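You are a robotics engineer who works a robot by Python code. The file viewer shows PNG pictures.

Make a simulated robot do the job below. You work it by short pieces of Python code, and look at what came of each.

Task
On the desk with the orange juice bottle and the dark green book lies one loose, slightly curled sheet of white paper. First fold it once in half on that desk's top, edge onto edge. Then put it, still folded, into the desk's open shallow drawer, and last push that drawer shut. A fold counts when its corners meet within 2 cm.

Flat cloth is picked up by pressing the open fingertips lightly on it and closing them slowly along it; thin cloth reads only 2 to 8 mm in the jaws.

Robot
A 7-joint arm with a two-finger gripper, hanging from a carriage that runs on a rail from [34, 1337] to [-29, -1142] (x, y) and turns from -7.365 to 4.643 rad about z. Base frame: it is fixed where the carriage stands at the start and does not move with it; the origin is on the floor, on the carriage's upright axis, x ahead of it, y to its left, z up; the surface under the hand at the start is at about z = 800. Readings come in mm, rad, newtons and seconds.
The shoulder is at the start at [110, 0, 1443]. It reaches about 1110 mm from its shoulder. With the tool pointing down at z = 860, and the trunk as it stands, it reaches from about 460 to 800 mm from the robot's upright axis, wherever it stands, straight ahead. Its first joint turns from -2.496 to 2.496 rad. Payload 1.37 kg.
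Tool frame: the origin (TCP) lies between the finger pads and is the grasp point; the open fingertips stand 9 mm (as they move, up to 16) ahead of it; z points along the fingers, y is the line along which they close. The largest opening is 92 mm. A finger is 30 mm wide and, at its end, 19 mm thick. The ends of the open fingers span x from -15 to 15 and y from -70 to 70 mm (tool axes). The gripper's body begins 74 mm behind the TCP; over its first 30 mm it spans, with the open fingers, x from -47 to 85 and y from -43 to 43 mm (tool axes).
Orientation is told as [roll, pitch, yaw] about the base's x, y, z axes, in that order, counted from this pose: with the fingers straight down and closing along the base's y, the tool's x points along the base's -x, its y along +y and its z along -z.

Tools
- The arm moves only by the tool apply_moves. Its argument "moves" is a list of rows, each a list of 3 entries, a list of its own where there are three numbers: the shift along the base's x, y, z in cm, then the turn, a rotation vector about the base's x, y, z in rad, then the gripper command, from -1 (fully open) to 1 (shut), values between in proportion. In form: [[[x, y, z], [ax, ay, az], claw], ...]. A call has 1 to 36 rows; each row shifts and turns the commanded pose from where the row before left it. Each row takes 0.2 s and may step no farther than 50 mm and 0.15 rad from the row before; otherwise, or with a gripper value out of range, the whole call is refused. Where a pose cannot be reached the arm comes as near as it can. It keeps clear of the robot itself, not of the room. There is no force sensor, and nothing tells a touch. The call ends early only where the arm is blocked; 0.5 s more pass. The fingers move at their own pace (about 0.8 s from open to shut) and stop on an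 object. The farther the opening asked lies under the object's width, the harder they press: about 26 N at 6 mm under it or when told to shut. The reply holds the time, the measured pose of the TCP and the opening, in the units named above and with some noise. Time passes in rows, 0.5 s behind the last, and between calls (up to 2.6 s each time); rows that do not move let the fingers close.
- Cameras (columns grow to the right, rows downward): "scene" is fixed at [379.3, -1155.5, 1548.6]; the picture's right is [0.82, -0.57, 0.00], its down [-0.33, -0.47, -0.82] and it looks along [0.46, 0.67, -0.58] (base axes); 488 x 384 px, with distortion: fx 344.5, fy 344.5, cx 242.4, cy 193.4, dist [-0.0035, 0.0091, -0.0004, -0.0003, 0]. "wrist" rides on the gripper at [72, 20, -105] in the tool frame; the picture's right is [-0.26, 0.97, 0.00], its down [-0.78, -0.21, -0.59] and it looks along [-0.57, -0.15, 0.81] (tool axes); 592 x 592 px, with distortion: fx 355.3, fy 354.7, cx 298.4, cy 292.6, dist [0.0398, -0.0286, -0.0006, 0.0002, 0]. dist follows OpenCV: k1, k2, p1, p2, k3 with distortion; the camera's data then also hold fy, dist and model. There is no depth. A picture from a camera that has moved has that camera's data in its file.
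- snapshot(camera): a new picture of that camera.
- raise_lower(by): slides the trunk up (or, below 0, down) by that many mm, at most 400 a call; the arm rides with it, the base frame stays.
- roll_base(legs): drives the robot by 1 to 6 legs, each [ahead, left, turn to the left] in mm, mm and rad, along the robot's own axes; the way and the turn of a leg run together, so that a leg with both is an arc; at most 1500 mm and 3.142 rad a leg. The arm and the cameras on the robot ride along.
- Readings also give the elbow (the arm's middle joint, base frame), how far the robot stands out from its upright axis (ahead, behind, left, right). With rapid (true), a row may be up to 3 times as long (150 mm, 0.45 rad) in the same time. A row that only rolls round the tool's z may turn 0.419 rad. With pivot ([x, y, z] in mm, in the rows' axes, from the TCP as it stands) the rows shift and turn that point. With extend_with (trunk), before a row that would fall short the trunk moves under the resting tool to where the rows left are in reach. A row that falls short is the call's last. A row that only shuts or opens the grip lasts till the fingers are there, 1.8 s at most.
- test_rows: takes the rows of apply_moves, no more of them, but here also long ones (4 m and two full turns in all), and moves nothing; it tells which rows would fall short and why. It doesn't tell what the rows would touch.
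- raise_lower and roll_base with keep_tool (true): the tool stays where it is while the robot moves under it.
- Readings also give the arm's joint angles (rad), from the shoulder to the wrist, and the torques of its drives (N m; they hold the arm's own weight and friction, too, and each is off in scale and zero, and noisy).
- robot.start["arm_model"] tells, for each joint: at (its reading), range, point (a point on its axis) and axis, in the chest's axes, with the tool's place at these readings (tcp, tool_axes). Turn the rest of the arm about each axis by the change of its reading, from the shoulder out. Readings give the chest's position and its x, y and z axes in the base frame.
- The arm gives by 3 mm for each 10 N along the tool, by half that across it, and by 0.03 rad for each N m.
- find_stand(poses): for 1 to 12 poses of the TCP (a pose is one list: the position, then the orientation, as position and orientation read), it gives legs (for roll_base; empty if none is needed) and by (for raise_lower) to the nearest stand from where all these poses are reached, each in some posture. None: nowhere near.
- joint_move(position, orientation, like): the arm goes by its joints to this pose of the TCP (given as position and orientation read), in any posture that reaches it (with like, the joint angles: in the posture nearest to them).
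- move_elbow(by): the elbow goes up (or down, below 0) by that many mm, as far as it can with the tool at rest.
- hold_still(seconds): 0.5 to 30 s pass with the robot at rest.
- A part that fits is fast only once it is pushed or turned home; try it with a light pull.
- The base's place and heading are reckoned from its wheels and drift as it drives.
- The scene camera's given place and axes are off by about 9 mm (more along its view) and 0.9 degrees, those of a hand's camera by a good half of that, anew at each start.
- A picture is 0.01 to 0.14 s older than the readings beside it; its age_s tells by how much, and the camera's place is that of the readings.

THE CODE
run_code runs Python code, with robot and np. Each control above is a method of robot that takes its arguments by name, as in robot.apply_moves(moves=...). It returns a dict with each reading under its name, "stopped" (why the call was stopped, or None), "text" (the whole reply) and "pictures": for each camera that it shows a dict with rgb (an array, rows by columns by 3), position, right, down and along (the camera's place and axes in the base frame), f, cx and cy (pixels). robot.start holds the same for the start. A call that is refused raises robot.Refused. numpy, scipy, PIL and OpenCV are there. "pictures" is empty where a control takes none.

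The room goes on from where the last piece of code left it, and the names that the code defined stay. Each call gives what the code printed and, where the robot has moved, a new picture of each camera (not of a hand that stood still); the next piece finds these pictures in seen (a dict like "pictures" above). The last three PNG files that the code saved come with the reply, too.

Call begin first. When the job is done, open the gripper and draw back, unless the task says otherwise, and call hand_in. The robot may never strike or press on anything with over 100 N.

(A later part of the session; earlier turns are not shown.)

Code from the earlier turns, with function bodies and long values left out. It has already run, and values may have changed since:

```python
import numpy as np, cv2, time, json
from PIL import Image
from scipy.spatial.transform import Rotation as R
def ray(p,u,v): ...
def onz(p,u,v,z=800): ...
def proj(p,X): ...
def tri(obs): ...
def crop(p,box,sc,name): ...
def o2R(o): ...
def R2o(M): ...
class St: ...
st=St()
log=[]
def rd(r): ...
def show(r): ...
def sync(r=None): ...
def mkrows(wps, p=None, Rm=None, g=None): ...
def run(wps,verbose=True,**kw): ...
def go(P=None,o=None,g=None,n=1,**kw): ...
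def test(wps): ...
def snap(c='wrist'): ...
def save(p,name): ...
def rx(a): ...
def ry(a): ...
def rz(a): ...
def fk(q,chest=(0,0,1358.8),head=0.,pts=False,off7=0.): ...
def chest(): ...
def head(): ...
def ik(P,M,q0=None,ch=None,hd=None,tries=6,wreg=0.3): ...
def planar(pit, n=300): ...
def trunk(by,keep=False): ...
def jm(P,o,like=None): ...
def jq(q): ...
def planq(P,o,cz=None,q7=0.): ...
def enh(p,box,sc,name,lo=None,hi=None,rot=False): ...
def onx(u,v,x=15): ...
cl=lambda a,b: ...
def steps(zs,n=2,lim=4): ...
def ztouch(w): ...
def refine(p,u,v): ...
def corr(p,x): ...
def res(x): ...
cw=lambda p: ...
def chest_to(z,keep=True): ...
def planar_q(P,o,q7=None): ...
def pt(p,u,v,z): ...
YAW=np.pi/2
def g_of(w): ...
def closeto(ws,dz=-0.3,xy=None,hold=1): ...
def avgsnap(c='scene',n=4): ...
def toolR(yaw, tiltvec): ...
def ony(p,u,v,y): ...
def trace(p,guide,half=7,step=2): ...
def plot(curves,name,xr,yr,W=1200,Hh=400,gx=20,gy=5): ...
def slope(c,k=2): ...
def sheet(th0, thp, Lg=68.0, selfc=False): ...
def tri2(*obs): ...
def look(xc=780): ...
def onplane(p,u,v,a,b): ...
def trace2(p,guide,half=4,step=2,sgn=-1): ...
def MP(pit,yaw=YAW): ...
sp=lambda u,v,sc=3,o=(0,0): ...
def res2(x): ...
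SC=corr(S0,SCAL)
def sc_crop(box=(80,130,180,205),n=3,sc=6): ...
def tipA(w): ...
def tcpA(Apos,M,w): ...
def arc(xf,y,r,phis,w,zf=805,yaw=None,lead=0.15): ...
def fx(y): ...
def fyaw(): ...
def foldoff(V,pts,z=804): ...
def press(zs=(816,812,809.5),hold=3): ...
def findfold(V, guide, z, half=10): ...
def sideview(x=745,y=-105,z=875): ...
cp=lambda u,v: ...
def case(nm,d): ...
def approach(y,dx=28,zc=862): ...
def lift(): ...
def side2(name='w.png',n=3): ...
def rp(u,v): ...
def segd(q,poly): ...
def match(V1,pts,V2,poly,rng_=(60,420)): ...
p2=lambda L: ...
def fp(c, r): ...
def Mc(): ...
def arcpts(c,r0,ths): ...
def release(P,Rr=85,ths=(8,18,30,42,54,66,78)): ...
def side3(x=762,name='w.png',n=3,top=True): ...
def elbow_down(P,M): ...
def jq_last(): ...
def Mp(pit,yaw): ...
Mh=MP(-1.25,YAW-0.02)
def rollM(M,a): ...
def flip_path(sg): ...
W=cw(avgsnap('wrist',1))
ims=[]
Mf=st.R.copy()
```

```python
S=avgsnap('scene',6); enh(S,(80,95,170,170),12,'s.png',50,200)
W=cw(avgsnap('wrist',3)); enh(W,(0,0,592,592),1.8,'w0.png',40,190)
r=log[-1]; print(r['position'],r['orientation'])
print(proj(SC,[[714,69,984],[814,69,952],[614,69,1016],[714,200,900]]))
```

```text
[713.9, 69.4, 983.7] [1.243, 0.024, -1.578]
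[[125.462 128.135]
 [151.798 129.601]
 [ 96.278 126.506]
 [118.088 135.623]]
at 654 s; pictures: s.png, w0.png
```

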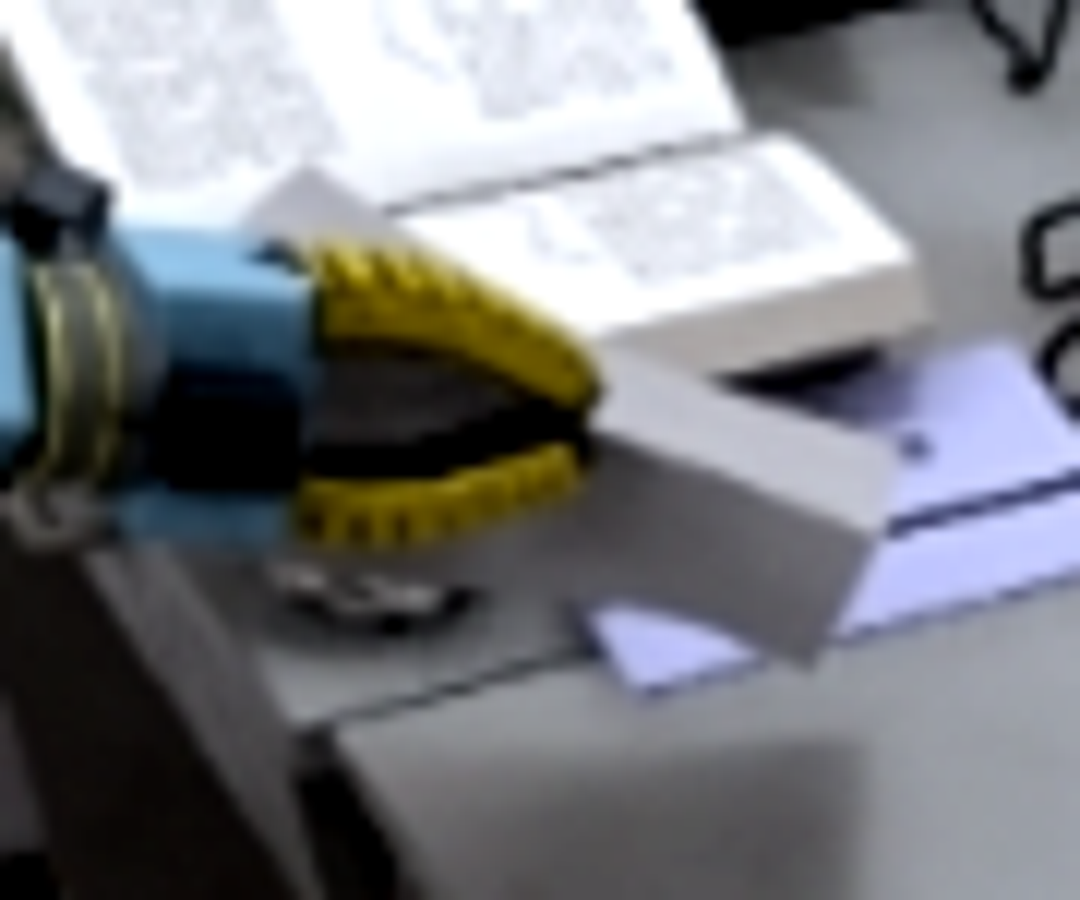

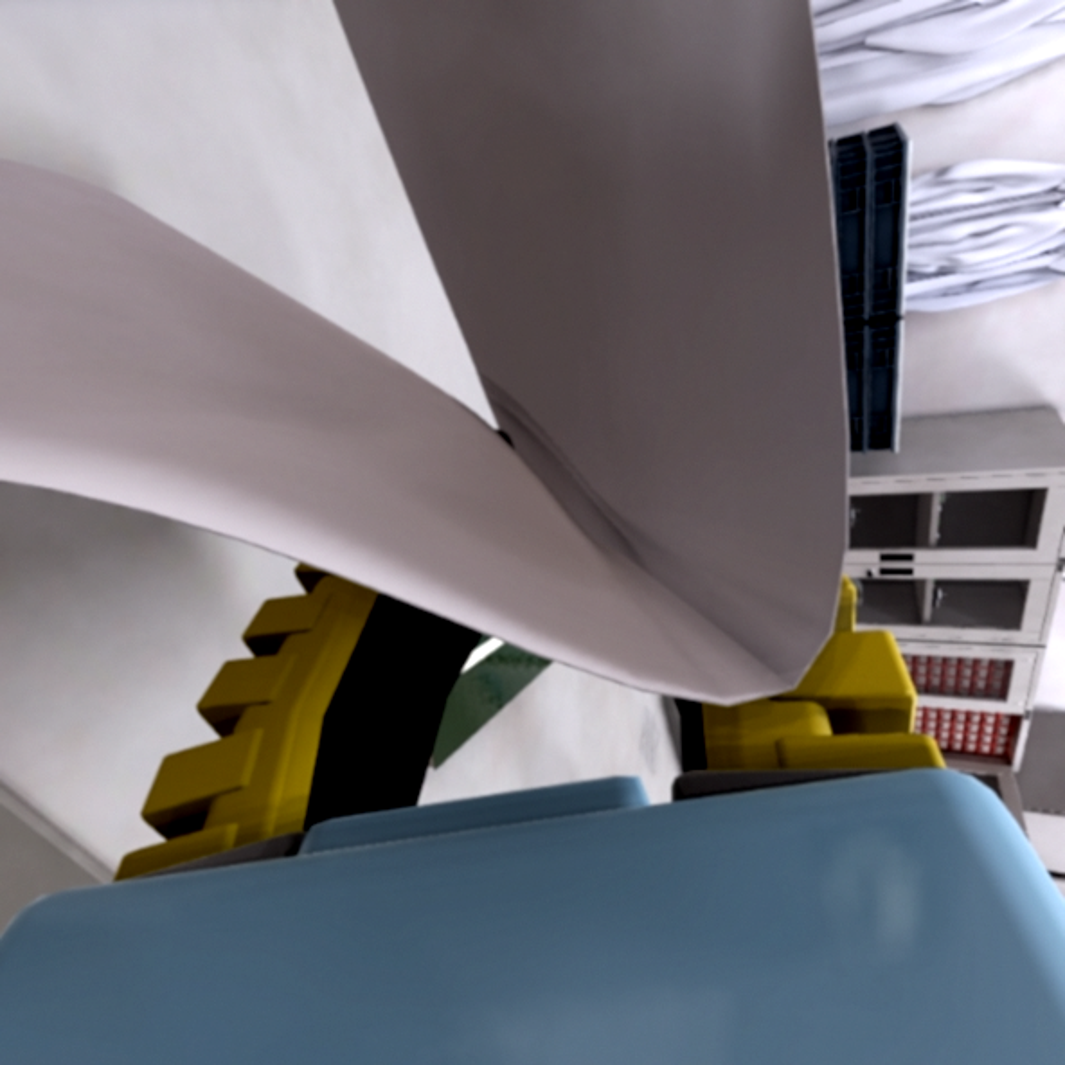

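```python
s12=lambda u,v:sp(u,v,12,(80,95))
e1=tri([(W,*sp(795,685,1.8)),(SC,*s12(305,166))]); print('near end',e1)
Pt=np.array([714,69.4,983.7])+7*st.R[:,2]
o,d=ray(SC,*s12(872,540))
for t in np.arange(1250,1480,15):
    X=o+t*d; print(X.round(0),round(np.linalg.norm(X-e1[0])),round(np.linalg.norm(X-Pt)),(proj(W,X)*1.8).round(0))
print(st.R.round(2),Pt, (e1[0]-Pt)@st.R)
```

```text
near end (array([ 660.097,  101.246, 1047.6  ]), [14.1, 14.1])
[752. -94. 994.] 223 167 [[712. 793.]]
[757. -81. 988.] 215 155 [[691. 761.]]
[761. -69. 981.] 209 144 [[670. 729.]]
[766. -56. 974.] 203 133 [[649. 696.]]
[770. -43. 968.] 198 124 [[627. 664.]]
[774. -31. 961.] 195 115 [[606. 631.]]
[779. -18. 955.] 192 108 [[585. 598.]]
[783.  -5. 948.] 191 103 [[563. 564.]]
[788.   8. 942.] 191 100 [[541. 531.]]
[792.  20. 935.] 192 99 [[519. 496.]]
[797.  33. 928.] 194 100 [[496. 462.]]
[801.  46. 922.] 197 103 [[473. 427.]]
[806.  58. 915.] 201 108 [[450. 391.]]
[810.  71. 909.] 207 115 [[427. 356.]]
[815.  84. 902.] 213 124 [[403. 319.]]
[819.  97. 896.] 220 134 [[379. 282.]]
[[ 0.01  0.32  0.95]
 [ 1.   -0.02  0.  ]
 [ 0.02  0.95 -0.32]] [720.643  69.4   981.493] [ 32.712  42.998 -78.303]
at 654 s; pictures: none, as the robot has not moved
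```

```python
E=np.array([797,35,927.])
for nm,uv in [('low far',(812,665)),('top far',(897,452)),('top near',(305,166))]:
    o,d=ray(SC,*s12(*uv)); print(nm)
    for t in np.arange(1340,1600,25):
        X=o+t*d; print('  ',X.round(0),round(np.linalg.norm(X-E)),(proj(W,X)*1.8).round(0))
```

```text
low far
   [751. -25. 923.] 76 [[489. 664.]]
   [758.  -4. 911.] 58 [[449. 609.]]
   [765.  17. 900.] 46 [[409. 553.]]
   [772.  38. 888.] 46 [[368. 497.]]
   [779.  59. 877.] 59 [[326. 439.]]
   [786.  80. 865.] 77 [[283. 379.]]
   [793. 101. 854.] 99 [[238. 318.]]
   [800. 122. 842.] 122 [[193. 256.]]
   [807. 143. 830.] 145 [[147. 192.]]
   [814. 164. 819.] 169 [[101. 128.]]
   [821. 185. 807.] 193 [[55. 64.]]
top far
   [793. -11. 978.] 69 [[650. 558.]]
   [801.  10. 967.] 48 [[615. 501.]]
   [809.  31. 957.] 32 [[579. 442.]]
   [817.  53. 946.] 33 [[543. 382.]]
   [824.  74. 936.] 48 [[506. 320.]]
   [832.  95. 925.] 70 [[468. 257.]]
   [840. 117. 915.] 93 [[429. 192.]]
   [848. 138. 904.] 117 [[389. 126.]]
   [855. 159. 894.] 141 [[349.  58.]]
   [863. 181. 883.] 166 [[307. -10.]]
   [871. 202. 873.] 190 [[266. -77.]]
top near
   [ 658.   70. 1073.] 205 [[1292.  894.]]
   [ 663.   93. 1065.] 201 [[1231.  667.]]
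   [ 668.  116. 1056.] 199 [[1132.  365.]]
   [ 673.  138. 1047.] 201 [[992. -26.]]
   [ 678.  161. 1038.] 206 [[ 769. -402.]]
   [ 684.  184. 1030.] 214 [[ 534. 1705.]]
   [ 689.  207. 1021.] 224 [[ 5824. 40230.]]
   [ 694.  230. 1012.] 236 [[146485. 663630.]]
   [ 699.  253. 1004.] 251 [[ 5468266. 19505974.]]
   [704. 276. 995.] 267 [[2.196e+09 6.766e+09]]
   [710. 298. 986.] 284 [[-1.842e+10 -5.140e+10]]
at 654 s; pictures: none, as the robot has not moved
```

```python
ims=[]
bx2=(100,115,200,200)
run([([768,45,984],None,None,10)]); ims.append(sc_crop(box=bx2,n=1,sc=6))
run([([770,35,930],None,None,10)]); ims.append(sc_crop(box=bx2,n=1,sc=6))
run([([772,28,890],None,None,8)]); ims.append(sc_crop(box=bx2,n=1,sc=6))
run([([772,24,860],None,None,8)]); ims.append(sc_crop(box=bx2,n=1,sc=6))
Image.fromarray(np.vstack([np.hstack(ims[:2]),np.hstack(ims[2:])])).save('s.png')
```

```text
t 656.2 pos [765.4, 43.6, 983.2] ori [1.244, 0.018, -1.578] w 4.4 stop None
  q [0.333, 0.009, -0.496, 0.431, -0.201, -0.211, 0.74] tau [-0.91, 17.16, -11.97, 5.3, 0.66, 1.14, -0.23] elbow [318.5, 130.2, 1054.7] trunk [-334.0, 247.0]
t 659.0 pos [769.2, 33.5, 929.9] ori [1.243, 0.02, -1.576] w 4.4 stop None
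  q [0.389, 0.014, -0.405, 0.387, -0.021, -0.171, 0.745] tau [0.48, 15.74, -11.92, 5.94, 0.43, 0.94, -0.21] elbow [315.2, 104.8, 1014.7] trunk [-334.0, 247.0]
t 661.2 pos [769.9, 28.2, 889.3] ori [1.243, 0.02, -1.576] w 4.4 stop None
  q [0.394, 0.024, -0.333, 0.353, 0.119, -0.134, 0.749] tau [-0.71, 16.92, -11.54, 7.69, 0.38, 1.13, -0.14] elbow [312.4, 85.7, 993.0] trunk [-334.0, 247.0]
t 663.5 pos [770.4, 22.8, 859.7] ori [1.243, 0.02, -1.576] w 4.4 stop None
  q [0.367, 0.038, -0.272, 0.326, 0.241, -0.103, 0.754] tau [-0.91, 16.21, -10.49, 7.25, 0.19, 0.92, -0.16] elbow [311.9, 66.7, 972.6] trunk [-334.0, 247.0]
at 664 s; pictures: scene, wrist, s.png
```

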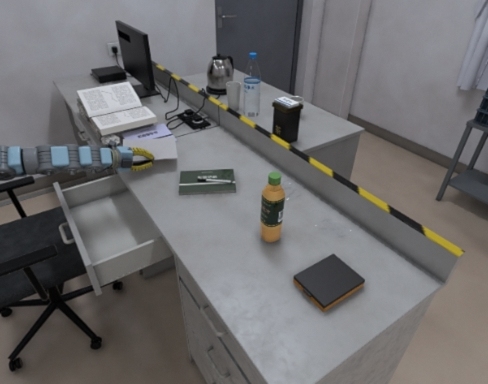

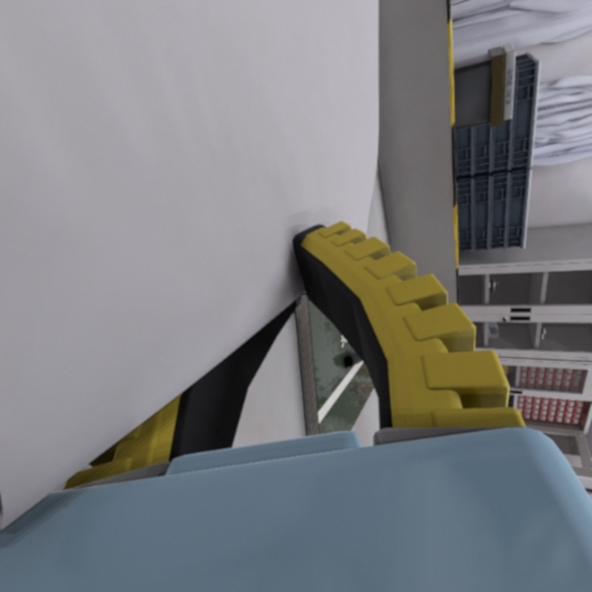

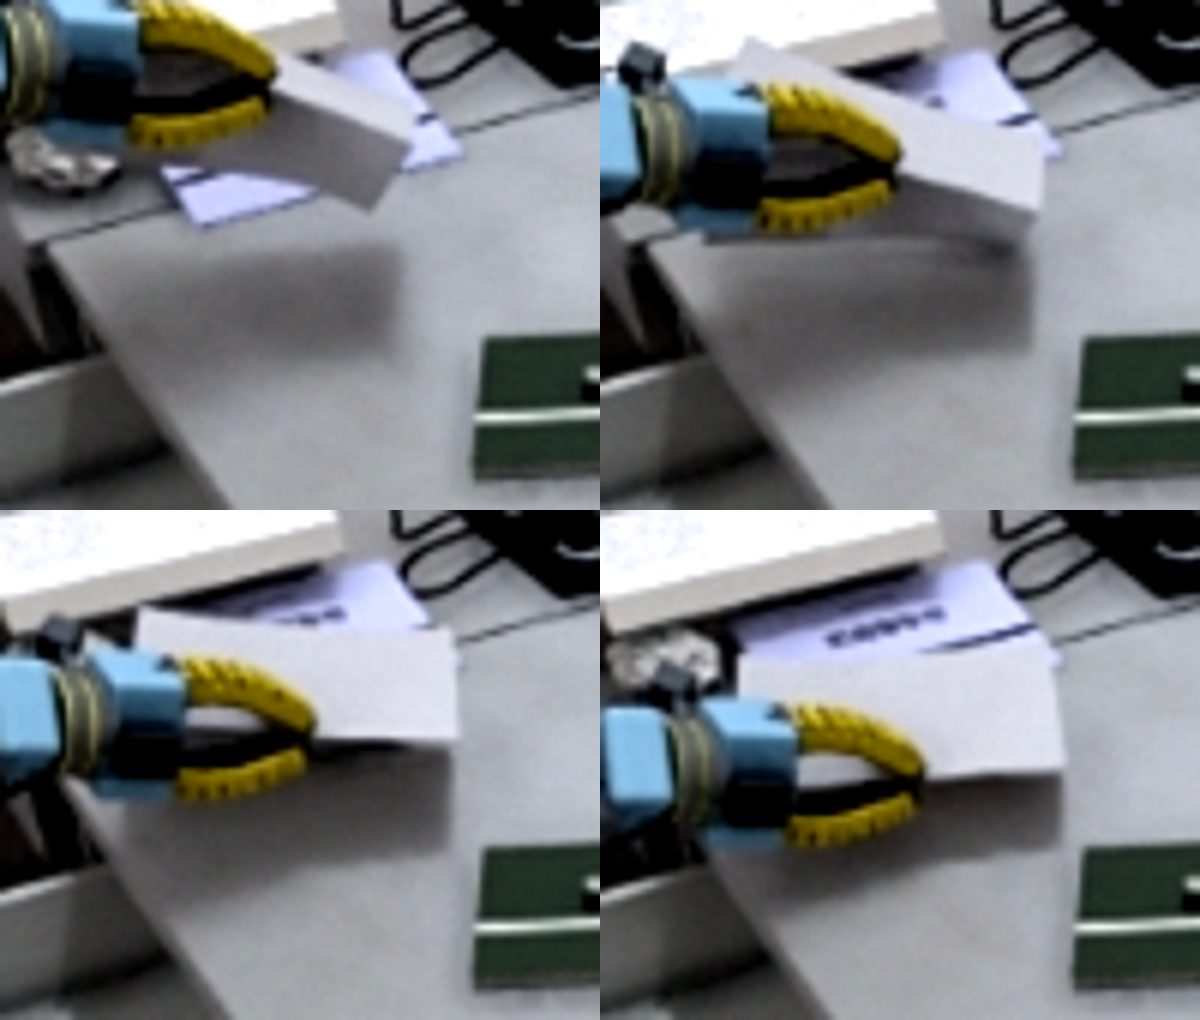

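```python
ims=[]
run([([772,18,836],None,None,8)]); ims.append(sc_crop(box=bx2,n=1,sc=6))
run([(None,None,g_of(18),5),(None,None,None,3)]); ims.append(sc_crop(box=bx2,n=1,sc=6))
run([([762,-10,838],None,None,7)]); ims.append(sc_crop(box=bx2,n=1,sc=6))
W=cw(avgsnap('wrist',1)); enh(W,(0,0,592,460),1.5,'w0.png',40,190)
run([([745,-40,842],None,None,7),(None,None,None,3)]); ims.append(sc_crop(box=bx2,n=1,sc=6))
Image.fromarray(np.vstack([np.hstack(ims[:2]),np.hstack(ims[2:])])).save('s.png')
```

```text
t 665.8 pos [769.9, 17.7, 834.5] ori [1.243, 0.02, -1.576] w 4.4 stop None
  q [0.312, 0.052, -0.211, 0.302, 0.361, -0.075, 0.766] tau [0.48, 18.48, -9.29, 9.04, 0.16, 1.06, -0.26] elbow [313.3, 51.3, 962.0] trunk [-334.0, 247.0]
t 667.5 pos [771.3, 17.4, 835.2] ori [1.241, 0.019, -1.578] w 19.9 stop None
  q [0.312, 0.054, -0.211, 0.302, 0.363, -0.073, 0.766] tau [-0.43, 17.48, -9.06, 7.99, 0.15, 0.99, -0.23] elbow [310.7, 49.2, 959.0] trunk [-334.0, 247.0]
t 669.5 pos [759.8, -10.2, 837.6] ori [1.242, 0.019, -1.575] w 19.9 stop None
  q [0.297, 0.045, -0.164, 0.323, 0.438, -0.094, 0.778] tau [-1.22, 18.84, -7.85, 9.57, 0.23, 0.92, -0.21] elbow [304.0, 28.5, 952.0] trunk [-334.0, 247.0]
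t 671.8 pos [744.9, -40.9, 841.9] ori [1.242, 0.02, -1.579] w 19.9 stop None
  q [0.288, 0.033, -0.113, 0.347, 0.529, -0.115, 0.785] tau [-0.22, 16.62, -5.94, 9.21, 0.34, 1.0, -0.17] elbow [289.9, 10.2, 947.8] trunk [-334.0, 247.0]
at 672 s; pictures: scene, wrist, w0.png, s.png
```

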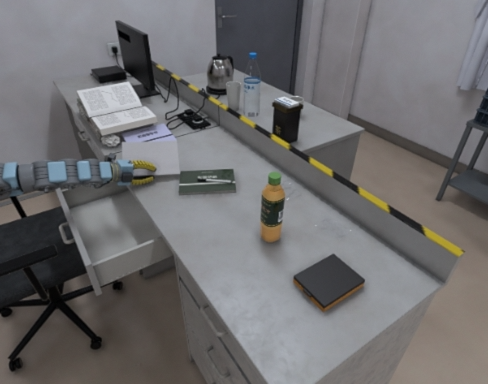

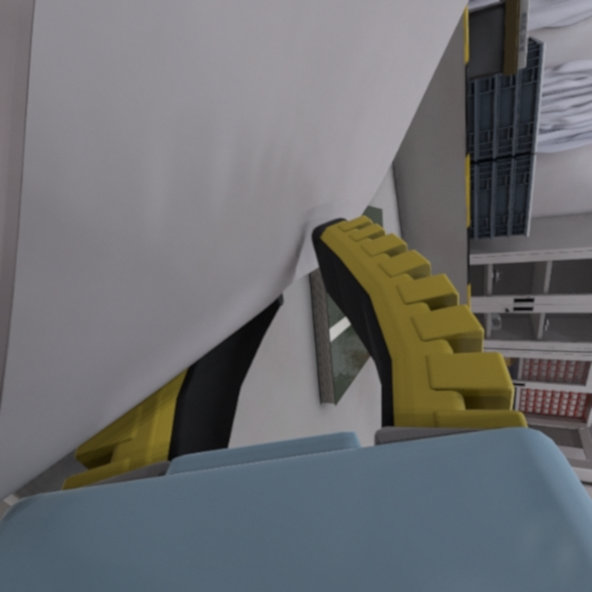

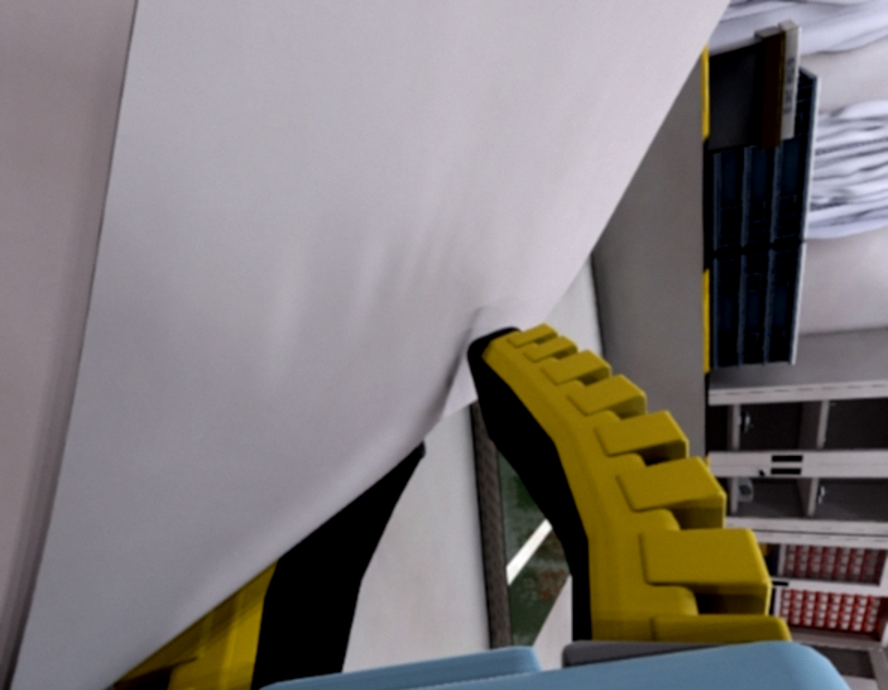

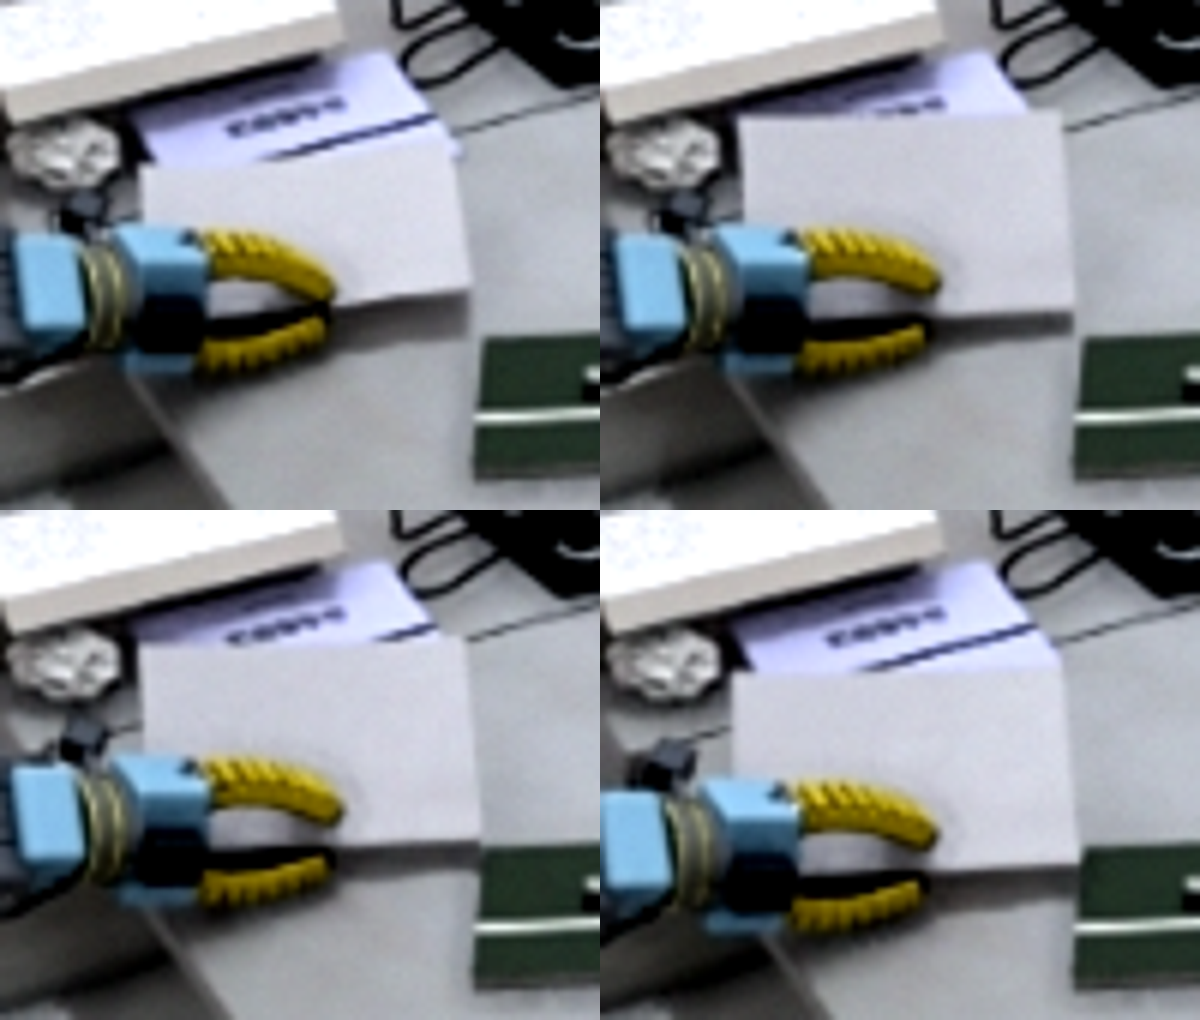

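```python
ims=[]
Mf2=R.from_rotvec([0,0.35,0]).as_matrix()@Mf; print(Mf2[:,2])
run([([778,15,840],None,None,10)]); ims.append(sc_crop(box=bx2,n=1,sc=6))
run([([780,15,841],Mf2,None,8)]); ims.append(sc_crop(box=bx2,n=1,sc=6))
run([([785,12,855],None,g_of(58),6),([790,5,865],None,-1,6),(None,None,None,3)]); ims.append(sc_crop(box=bx2,n=1,sc=6))
W=cw(avgsnap('wrist',1)); enh(W,(0,0,592,460),1.5,'w0.png',40,190)
run([([770,-30,865],None,None,6),(None,None,None,2)]); ims.append(sc_crop(box=bx2,n=1,sc=6))
Image.fromarray(np.vstack([np.hstack(ims[:2]),np.hstack(ims[2:])])).save('s.png')
```

```text
[ 0.783  0.    -0.622]
t 674.4 pos [776.1, 14.3, 840.3] ori [1.244, 0.018, -1.579] w 19.9 stop None
  q [0.33, 0.058, -0.218, 0.3, 0.351, -0.079, 0.763] tau [-1.11, 18.96, -8.6, 8.73, 0.18, 1.27, -0.23] elbow [315.9, 48.2, 961.0] trunk [-334.0, 247.0]
t 676.4 pos [778.4, 13.9, 837.9] ori [0.896, 0.019, -1.582] w 18.8 stop None
  q [0.632, 0.049, -0.461, 0.298, -0.478, -0.222, 1.03] tau [0.14, 16.89, -15.96, 5.56, 0.49, 1.26, -0.12] elbow [367.6, 82.0, 1033.4] trunk [-334.0, 247.0]
t 679.5 pos [788.0, 4.6, 862.9] ori [0.9, 0.018, -1.582] w 91.4 stop None
  q [0.623, 0.059, -0.471, 0.311, -0.49, -0.244, 1.033] tau [-0.1, 16.18, -15.3, 5.68, 0.31, 0.97, -0.24] elbow [377.8, 74.2, 1045.0] trunk [-334.0, 247.0]
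t 681.4 pos [768.0, -29.5, 863.3] ori [0.903, 0.019, -1.584] w 91.4 stop None
  q [0.623, 0.044, -0.45, 0.351, -0.363, -0.278, 0.897] tau [-0.54, 16.46, -14.4, 6.52, 0.53, 1.01, -0.03] elbow [362.8, 63.4, 1040.2] trunk [-334.0, 247.0]
at 681 s; pictures: scene, wrist, w0.png, s.png
```

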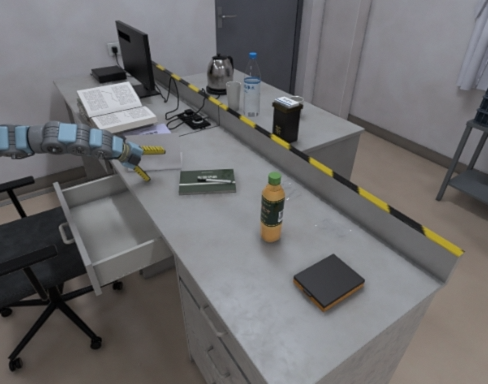

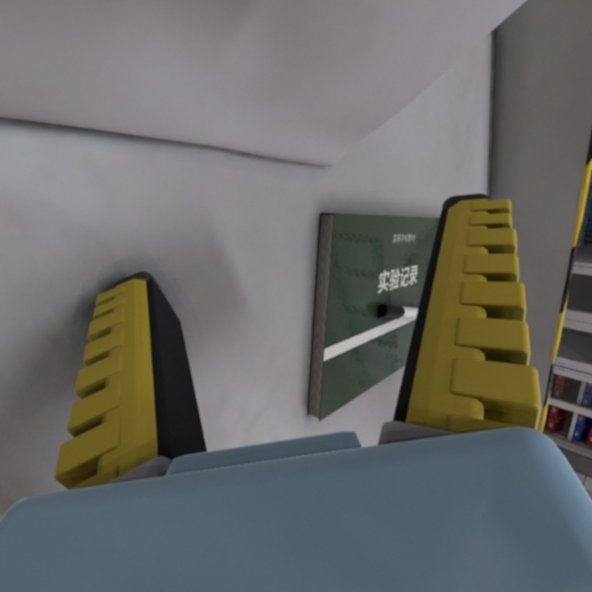

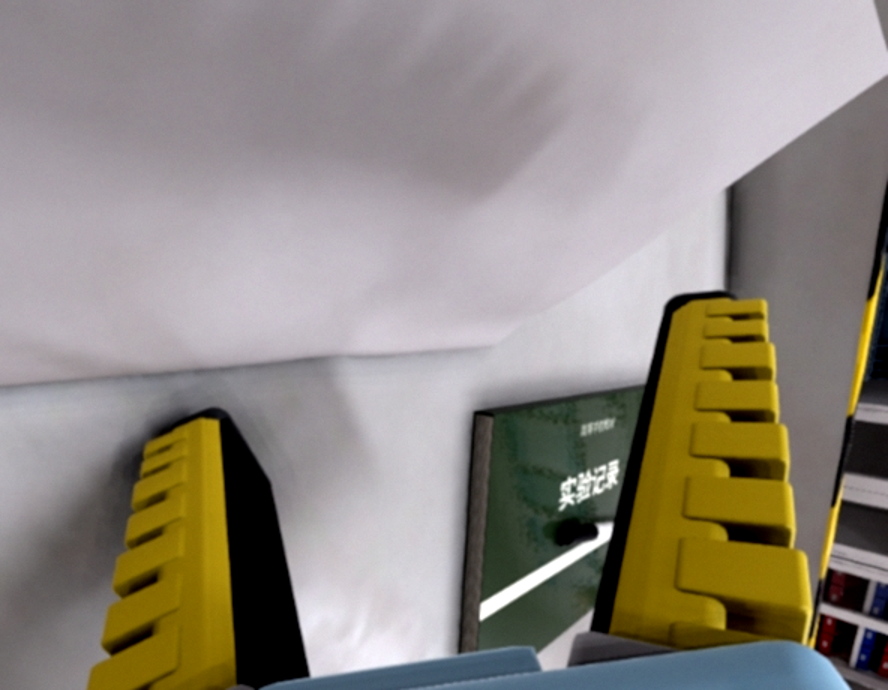

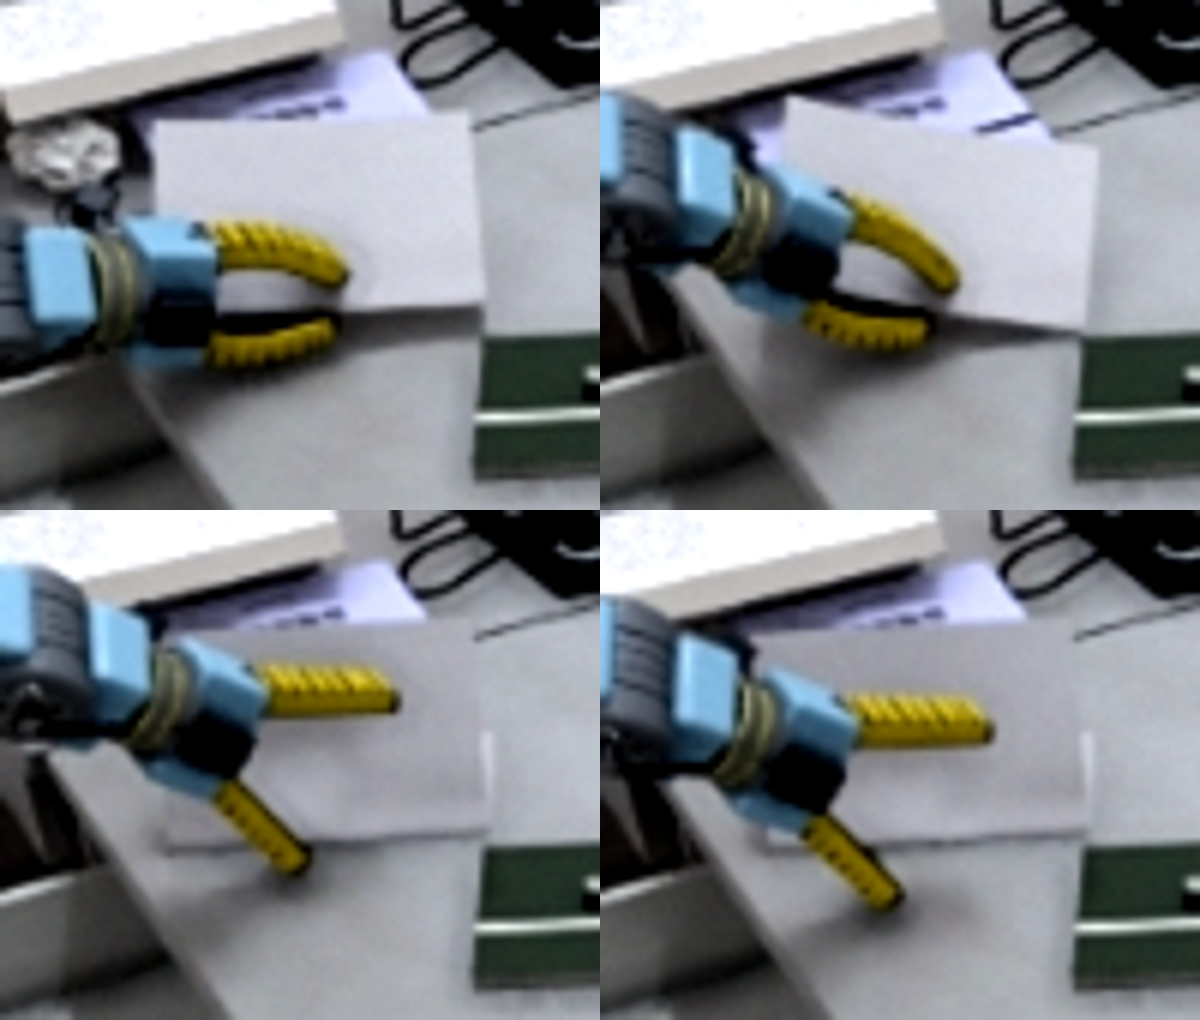

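```python
run([([740,-70,885],None,None,5),([680,-80,910],None,None,5),([600,-40,930],None,None,5)])
Image.fromarray(sc_crop(box=(110,120,200,195),n=4,sc=10)).save('s.png')
Mv=MP(-0.95,-0.35)
go([560,20,930],MP(-0.9,-YAW),n=4,verbose=False)
go([570,90,900],Mp(-0.95,-0.35),n=12)
V=cw(avgsnap('wrist',3)); enh(V,(0,0,592,470),2,'w.png',60,190,rot=True)
```

```text
t 684.9 pos [600.6, -42.3, 930.1] ori [0.901, 0.017, -1.584] w 91.4 stop None
  q [0.178, -0.07, -0.494, 0.613, -0.314, -0.429, 0.679] tau [0.59, 11.77, -4.05, 5.33, 0.91, 0.75, -0.18] elbow [242.2, 117.8, 1052.9] trunk [-334.0, 247.0]
!! time: 686.8
position: [562.7, 11.2, 928.8]
orientation: [0.893, 0.002, -1.569]
width: 91.4
joint angles: [-0.058, -0.113, -0.038, 0.641, -0.07, -0.44, 1.553]
joint torques: [0.28, 10.35, -1.82, 8.54, 0.0, 1.35, -0.18]
elbow: [160.5, 13.6, 987.5]
out of reach, approached as far as the arm can: row 4 (row 4: joint 4 at its end (1 is at the shoulder); short by 7.0 mm and 0.0 rad)
joints allow a turn about the tool's z of: [1.745, -4.887]
trunk travel left (down, up): [-334.0, 247.0]
robot x, y, heading: [4.7, -3.5, -0.001]
stands out: [612.0, 140.0, 110.0, 120.0]
chest position: [-0.3, 0.8, 1417.7]
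chest axes: [[1.0, 0.0, -0.0001], [0.0, 1.0, 0.0], [0.0001, 0.0, 1.0]]
t 689.7 pos [570.3, 93.8, 898.5] ori [0.004, -0.956, -0.348] w 91.4 stop None
  q [-0.754, -0.082, 0.377, 0.574, -0.215, -0.586, 1.346] tau [0.27, 11.98, 4.09, 5.56, -1.77, 0.5, -0.28] elbow [258.4, -26.8, 1010.3] trunk [-334.0, 247.0]
at 690 s; pictures: scene, wrist, s.png, w.png
```

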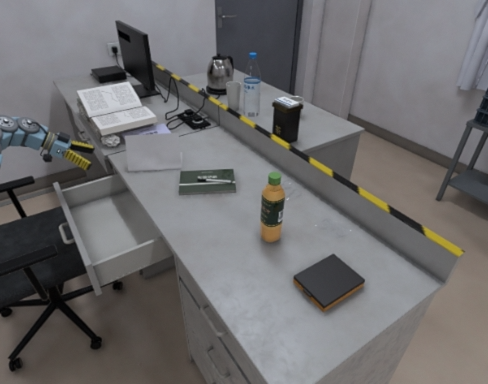

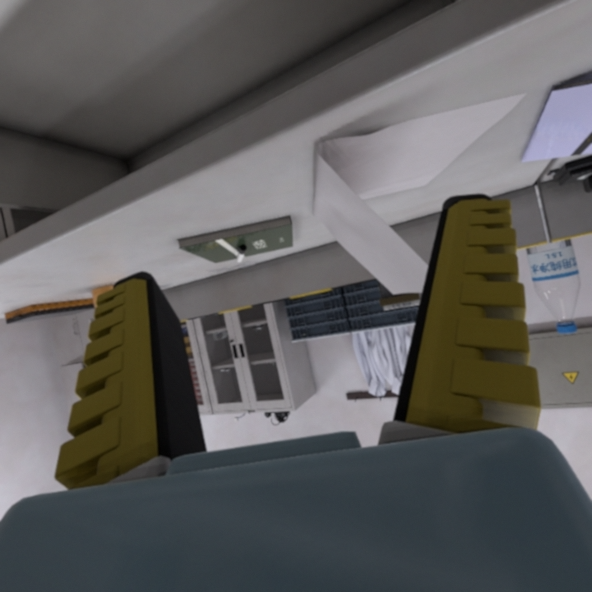

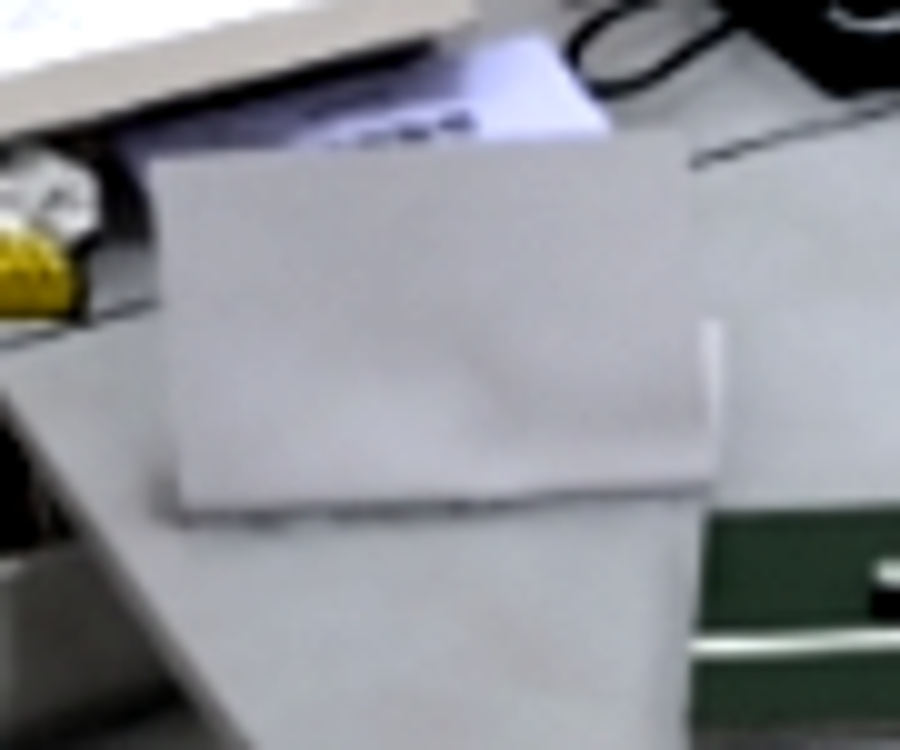

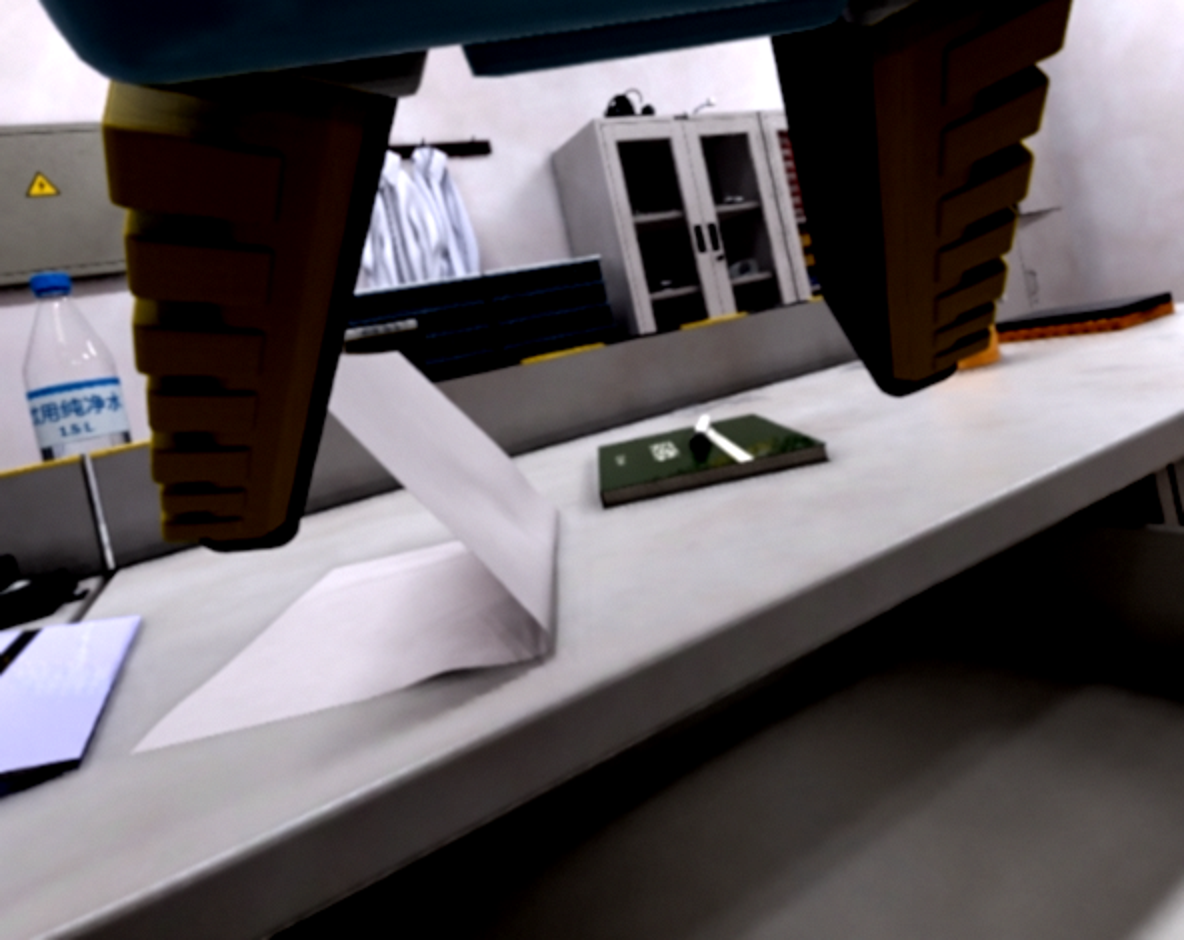

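```python
r2=lambda u,v:sp(1183-u,939-v,2)
s10=lambda u,v:sp(u,v,10,(110,120))
a=tri([(V,*r2(546,655)),(SC,*s10(183,510))]); b=tri([(V,*r2(558,512)),(SC,*s10(717,485))]); print(a,b)
print(tri([(V,*r2(400,352)),(SC,*s10(688,130))]))
print(onz(V,*r2(133,751),801),onz(V,*r2(337,568),801),onz(SC,*s10(720,318),801))
```

```text
(array([689.589,  71.591, 801.43 ]), [2.7, 2.7]) (array([878.101, -27.741, 801.12 ]), [0.7, 0.7])
(array([912.557,  40.656, 923.758]), [0.4, 0.4])
[749.176 196.469 801.   ] [925.305 102.946 801.   ] [944.848 100.175 801.   ]
at 690 s; pictures: none, as the robot has not moved
```

```python
fold=[np.array([878.,-28]),np.array([690.,71.5])]; yw=fyaw()-np.pi/2; print(yw, fp(0,0), fp(0,100))
M=Mp(-0.4,yw)
for ch in (1410,1360,1310):
    out=[]
    for P_,M_ in [([*fp(0,20),925],M),([*fp(0,100),816],M),([815,75,816],Mp(-0.4,0.5)),([815,75,816],Mp(-0.4,0))]:
        q,e=ik(np.array(P_),M_,q0=[-0.5,0.3,0.3,0.1,0.4,-0.4,-0.5],ch=np.array([0,0,ch]),tries=1,wreg=0.02); out.append((q.round(2).tolist(),round(e,1)))
    print(ch,out)
```

```text
1.08401929955347 [784.    21.75] [830.778 110.135]
1410 [([-0.47, 0.31, 0.41, 0.17, 0.83, -0.54, -1.18], np.float64(0.0)), ([-0.04, 0.4, 0.01, -0.0, 0.41, -0.34, -1.25], np.float64(9.8)), ([-0.49, 0.29, 0.29, 0.14, 0.58, -0.39, -0.56], np.float64(0.0)), ([-0.61, 0.27, 0.31, 0.15, 0.37, -0.38, 0.11], np.float64(0.0))]
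1360 [([-0.61, 0.34, 0.51, 0.15, 0.88, -0.57, -1.2], np.float64(0.0)), ([-0.19, 0.39, 0.11, 0.07, 0.46, -0.43, -1.2], np.float64(0.0)), ([-0.58, 0.27, 0.37, 0.18, 0.67, -0.44, -0.49], np.float64(0.0)), ([-0.69, 0.26, 0.4, 0.19, 0.48, -0.43, 0.15], np.float64(0.0))]
1310 [([-0.5, 0.34, 0.47, 0.22, 0.89, -0.62, -1.07], np.float64(0.0)), ([-0.33, 0.37, 0.22, 0.12, 0.55, -0.49, -1.14], np.float64(0.0)), ([-0.57, 0.27, 0.41, 0.22, 0.71, -0.49, -0.42], np.float64(0.0)), ([-0.71, 0.25, 0.44, 0.23, 0.54, -0.48, 0.19], np.float64(0.0))]
at 690 s; pictures: none, as the robot has not moved
```

```python
run([([620,40,960],Mp(-0.6,0),None,5),([720,-20,960],M,None,10)])
chest_to(1350)
ims=[]
wp=[([*fp(0,120*np.cos(np.radians(t))-17),803+120*np.sin(np.radians(t))],None,None,3) for t in (80,66,54,42,30,20,12)]
run(wp)
ims.append(sc_crop(box=(110,120,200,195),n=1,sc=6))
run([([*fp(0,102),819],None,None,3),([*fp(0,102),815.5],None,None,2)])
ims.append(sc_crop(box=(110,120,200,195),n=1,sc=6))
Image.fromarray(np.hstack(ims)).save('s.png')
```

```text
t 693.1 pos [717.7, -18.0, 959.6] ori [0.007, -0.4, 1.088] w 91.4 stop None
  q [-0.126, 0.223, 0.365, 0.347, 1.031, -0.632, -0.942] tau [-0.94, 26.62, 5.79, 4.32, 0.48, 0.63, -0.2] elbow [455.8, -129.7, 1135.3] trunk [-334.0, 247.0]
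t 695.1 pos [719.5, -18.5, 959.2] ori [0.004, -0.399, 1.085] w 91.4 stop None
  q [-0.112, 0.251, 0.394, 0.37, 1.121, -0.674, -0.848] tau [-0.52, 25.11, 3.86, 4.52, 0.42, 0.45, -0.24] elbow [464.3, -137.9, 1109.3] trunk [-266.0, 315.0]
t 699.8 pos [829.6, 112.4, 827.3] ori [0.004, -0.397, 1.085] w 91.4 stop None
  q [-0.347, 0.401, 0.22, 0.052, 0.534, -0.435, -1.246] tau [-0.26, 33.16, 1.45, 6.65, 0.56, 0.58, -0.19] elbow [567.7, 27.5, 1127.2] trunk [-266.0, 315.0]
t 701.3 pos [831.0, 113.1, 814.2] ori [0.004, -0.397, 1.085] w 91.4 stop None
  q [-0.284, 0.419, 0.173, 0.019, 0.499, -0.403, -1.271] tau [-0.22, 29.83, 0.46, 5.74, 0.63, 0.15, -0.17] elbow [573.8, 26.0, 1133.7] trunk [-271.0, 310.0]
at 701 s; pictures: scene, wrist, s.png
```

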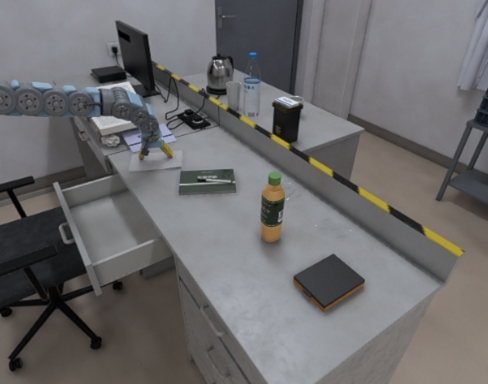

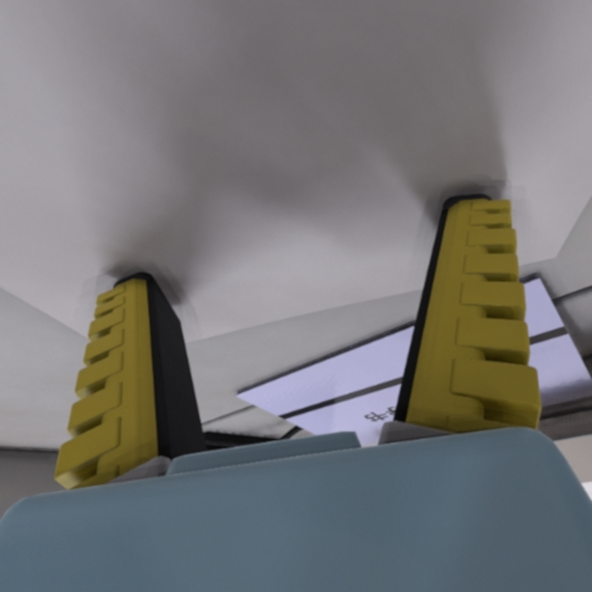

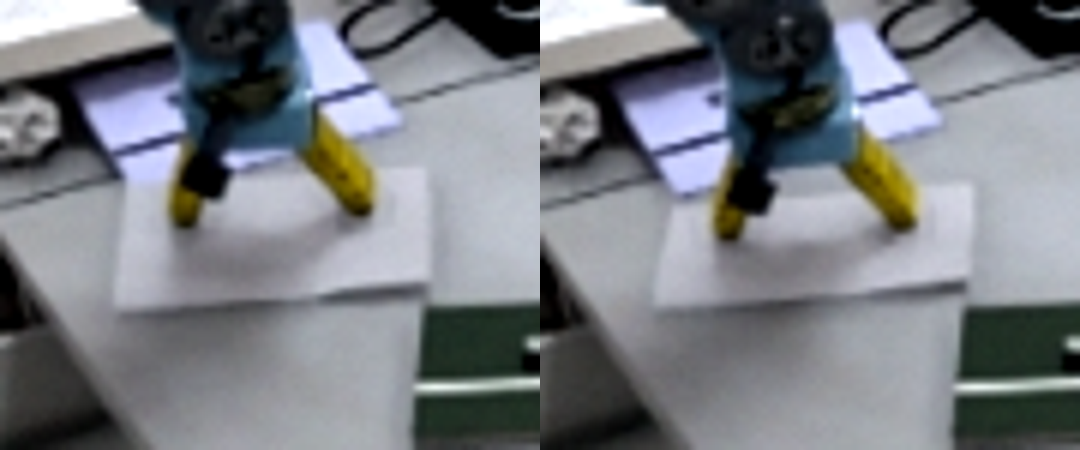

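```python
C=np.array([788,78.])
wp=[]
for a_ in np.linspace(yw,0,7):
    wp.append(([*(C+28*np.array([np.cos(a_),np.sin(a_)])),815.8],Mp(-0.4,a_),None,5))
run(wp)
ims=[sc_crop(box=(110,120,200,195),n=1,sc=6)]
fold=[np.array([714.,-27]),np.array([714.,183])]; yw=0.
wp=[([*fp(0,120*np.cos(np.radians(t))-17),803+120*np.sin(np.radians(t))],None,None,4) for t in (9,14,20,30,42,54,66,80)]
run(wp+[(None,None,None,4)])
ims.append(sc_crop(box=(110,120,200,195),n=2,sc=6))
Image.fromarray(np.hstack(ims)).save('s.png')
```

```text
t 708.8 pos [815.6, 81.0, 814.7] ori [0.004, -0.4, -0.004] w 91.4 stop None
  q [-0.99, 0.354, 0.532, 0.016, 0.497, -0.33, -0.12] tau [-0.89, 17.99, 8.91, 7.62, -0.04, 0.61, -0.16] elbow [500.2, 100.2, 1120.5] trunk [-271.0, 310.0]
t 716.8 pos [717.6, 79.0, 920.9] ori [0.0, -0.4, -0.002] w 91.4 stop None
  q [-0.588, 0.164, 0.628, 0.421, 1.052, -0.593, 0.618] tau [-0.84, 20.06, 9.3, 2.78, -0.6, 0.55, -0.28] elbow [441.3, -50.2, 1095.0] trunk [-239.0, 342.0]
at 717 s; pictures: scene, wrist, s.png
```

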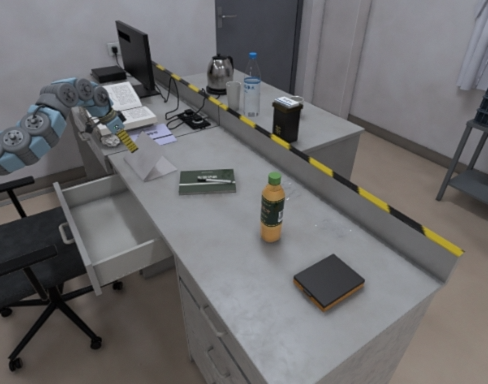

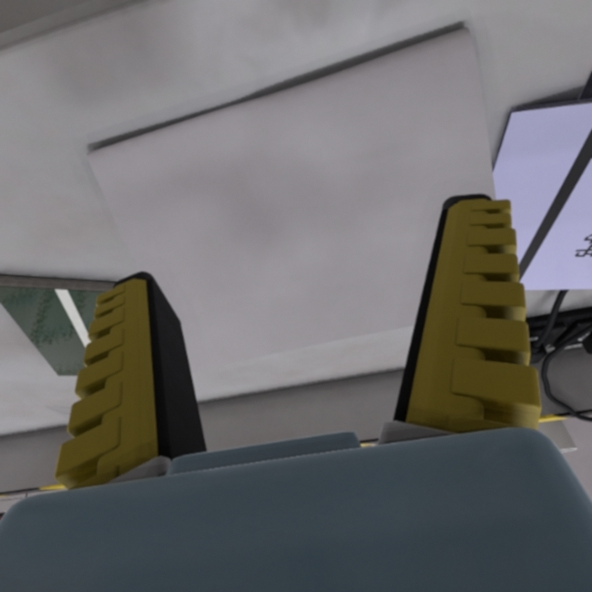

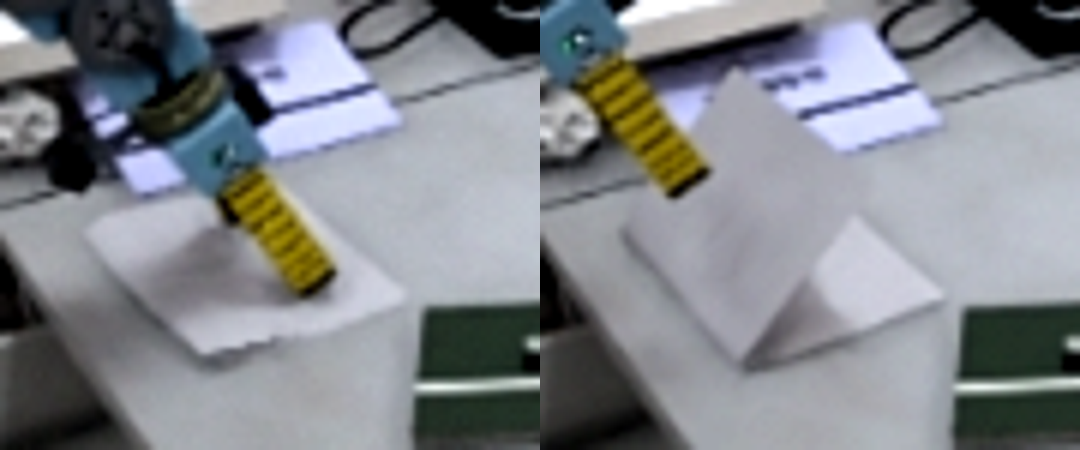

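```python
T=cw(avgsnap('wrist',2)); enh(T,(0,0,592,470),2,'w0.png',110,185)
go([680,70,945],n=3,verbose=False)
chest_to(1400)
def side4(x=735,name='w.png',n=3,y=-125):
    p=st.p.copy()
    go([min(p[0],690),p[1],max(p[2],940)],n=3,verbose=False)
    go([690,y,940],MP(0,YAW),n=12,g=-1,verbose=False)
    go([x,y,880],toolR(YAW-0.15,[0.52,0,0]),n=6,g=-1,verbose=False)
    V=avgsnap('wrist',n); enh(V,(100,150,450,450),3.4,name,60,185,rot=True); return cw(V)
V=side4()
```

```text
t 719.8 pos [679.1, 71.5, 944.8] ori [0.001, -0.402, 0.0] w 91.4 stop None
  q [-0.463, 0.117, 0.576, 0.471, 0.998, -0.578, 0.698] tau [-0.93, 18.66, 7.09, 2.96, -0.66, 0.38, -0.23] elbow [409.1, -73.3, 1132.7] trunk [-316.0, 265.0]
at 725 s; pictures: scene, wrist, w0.png, w.png
```

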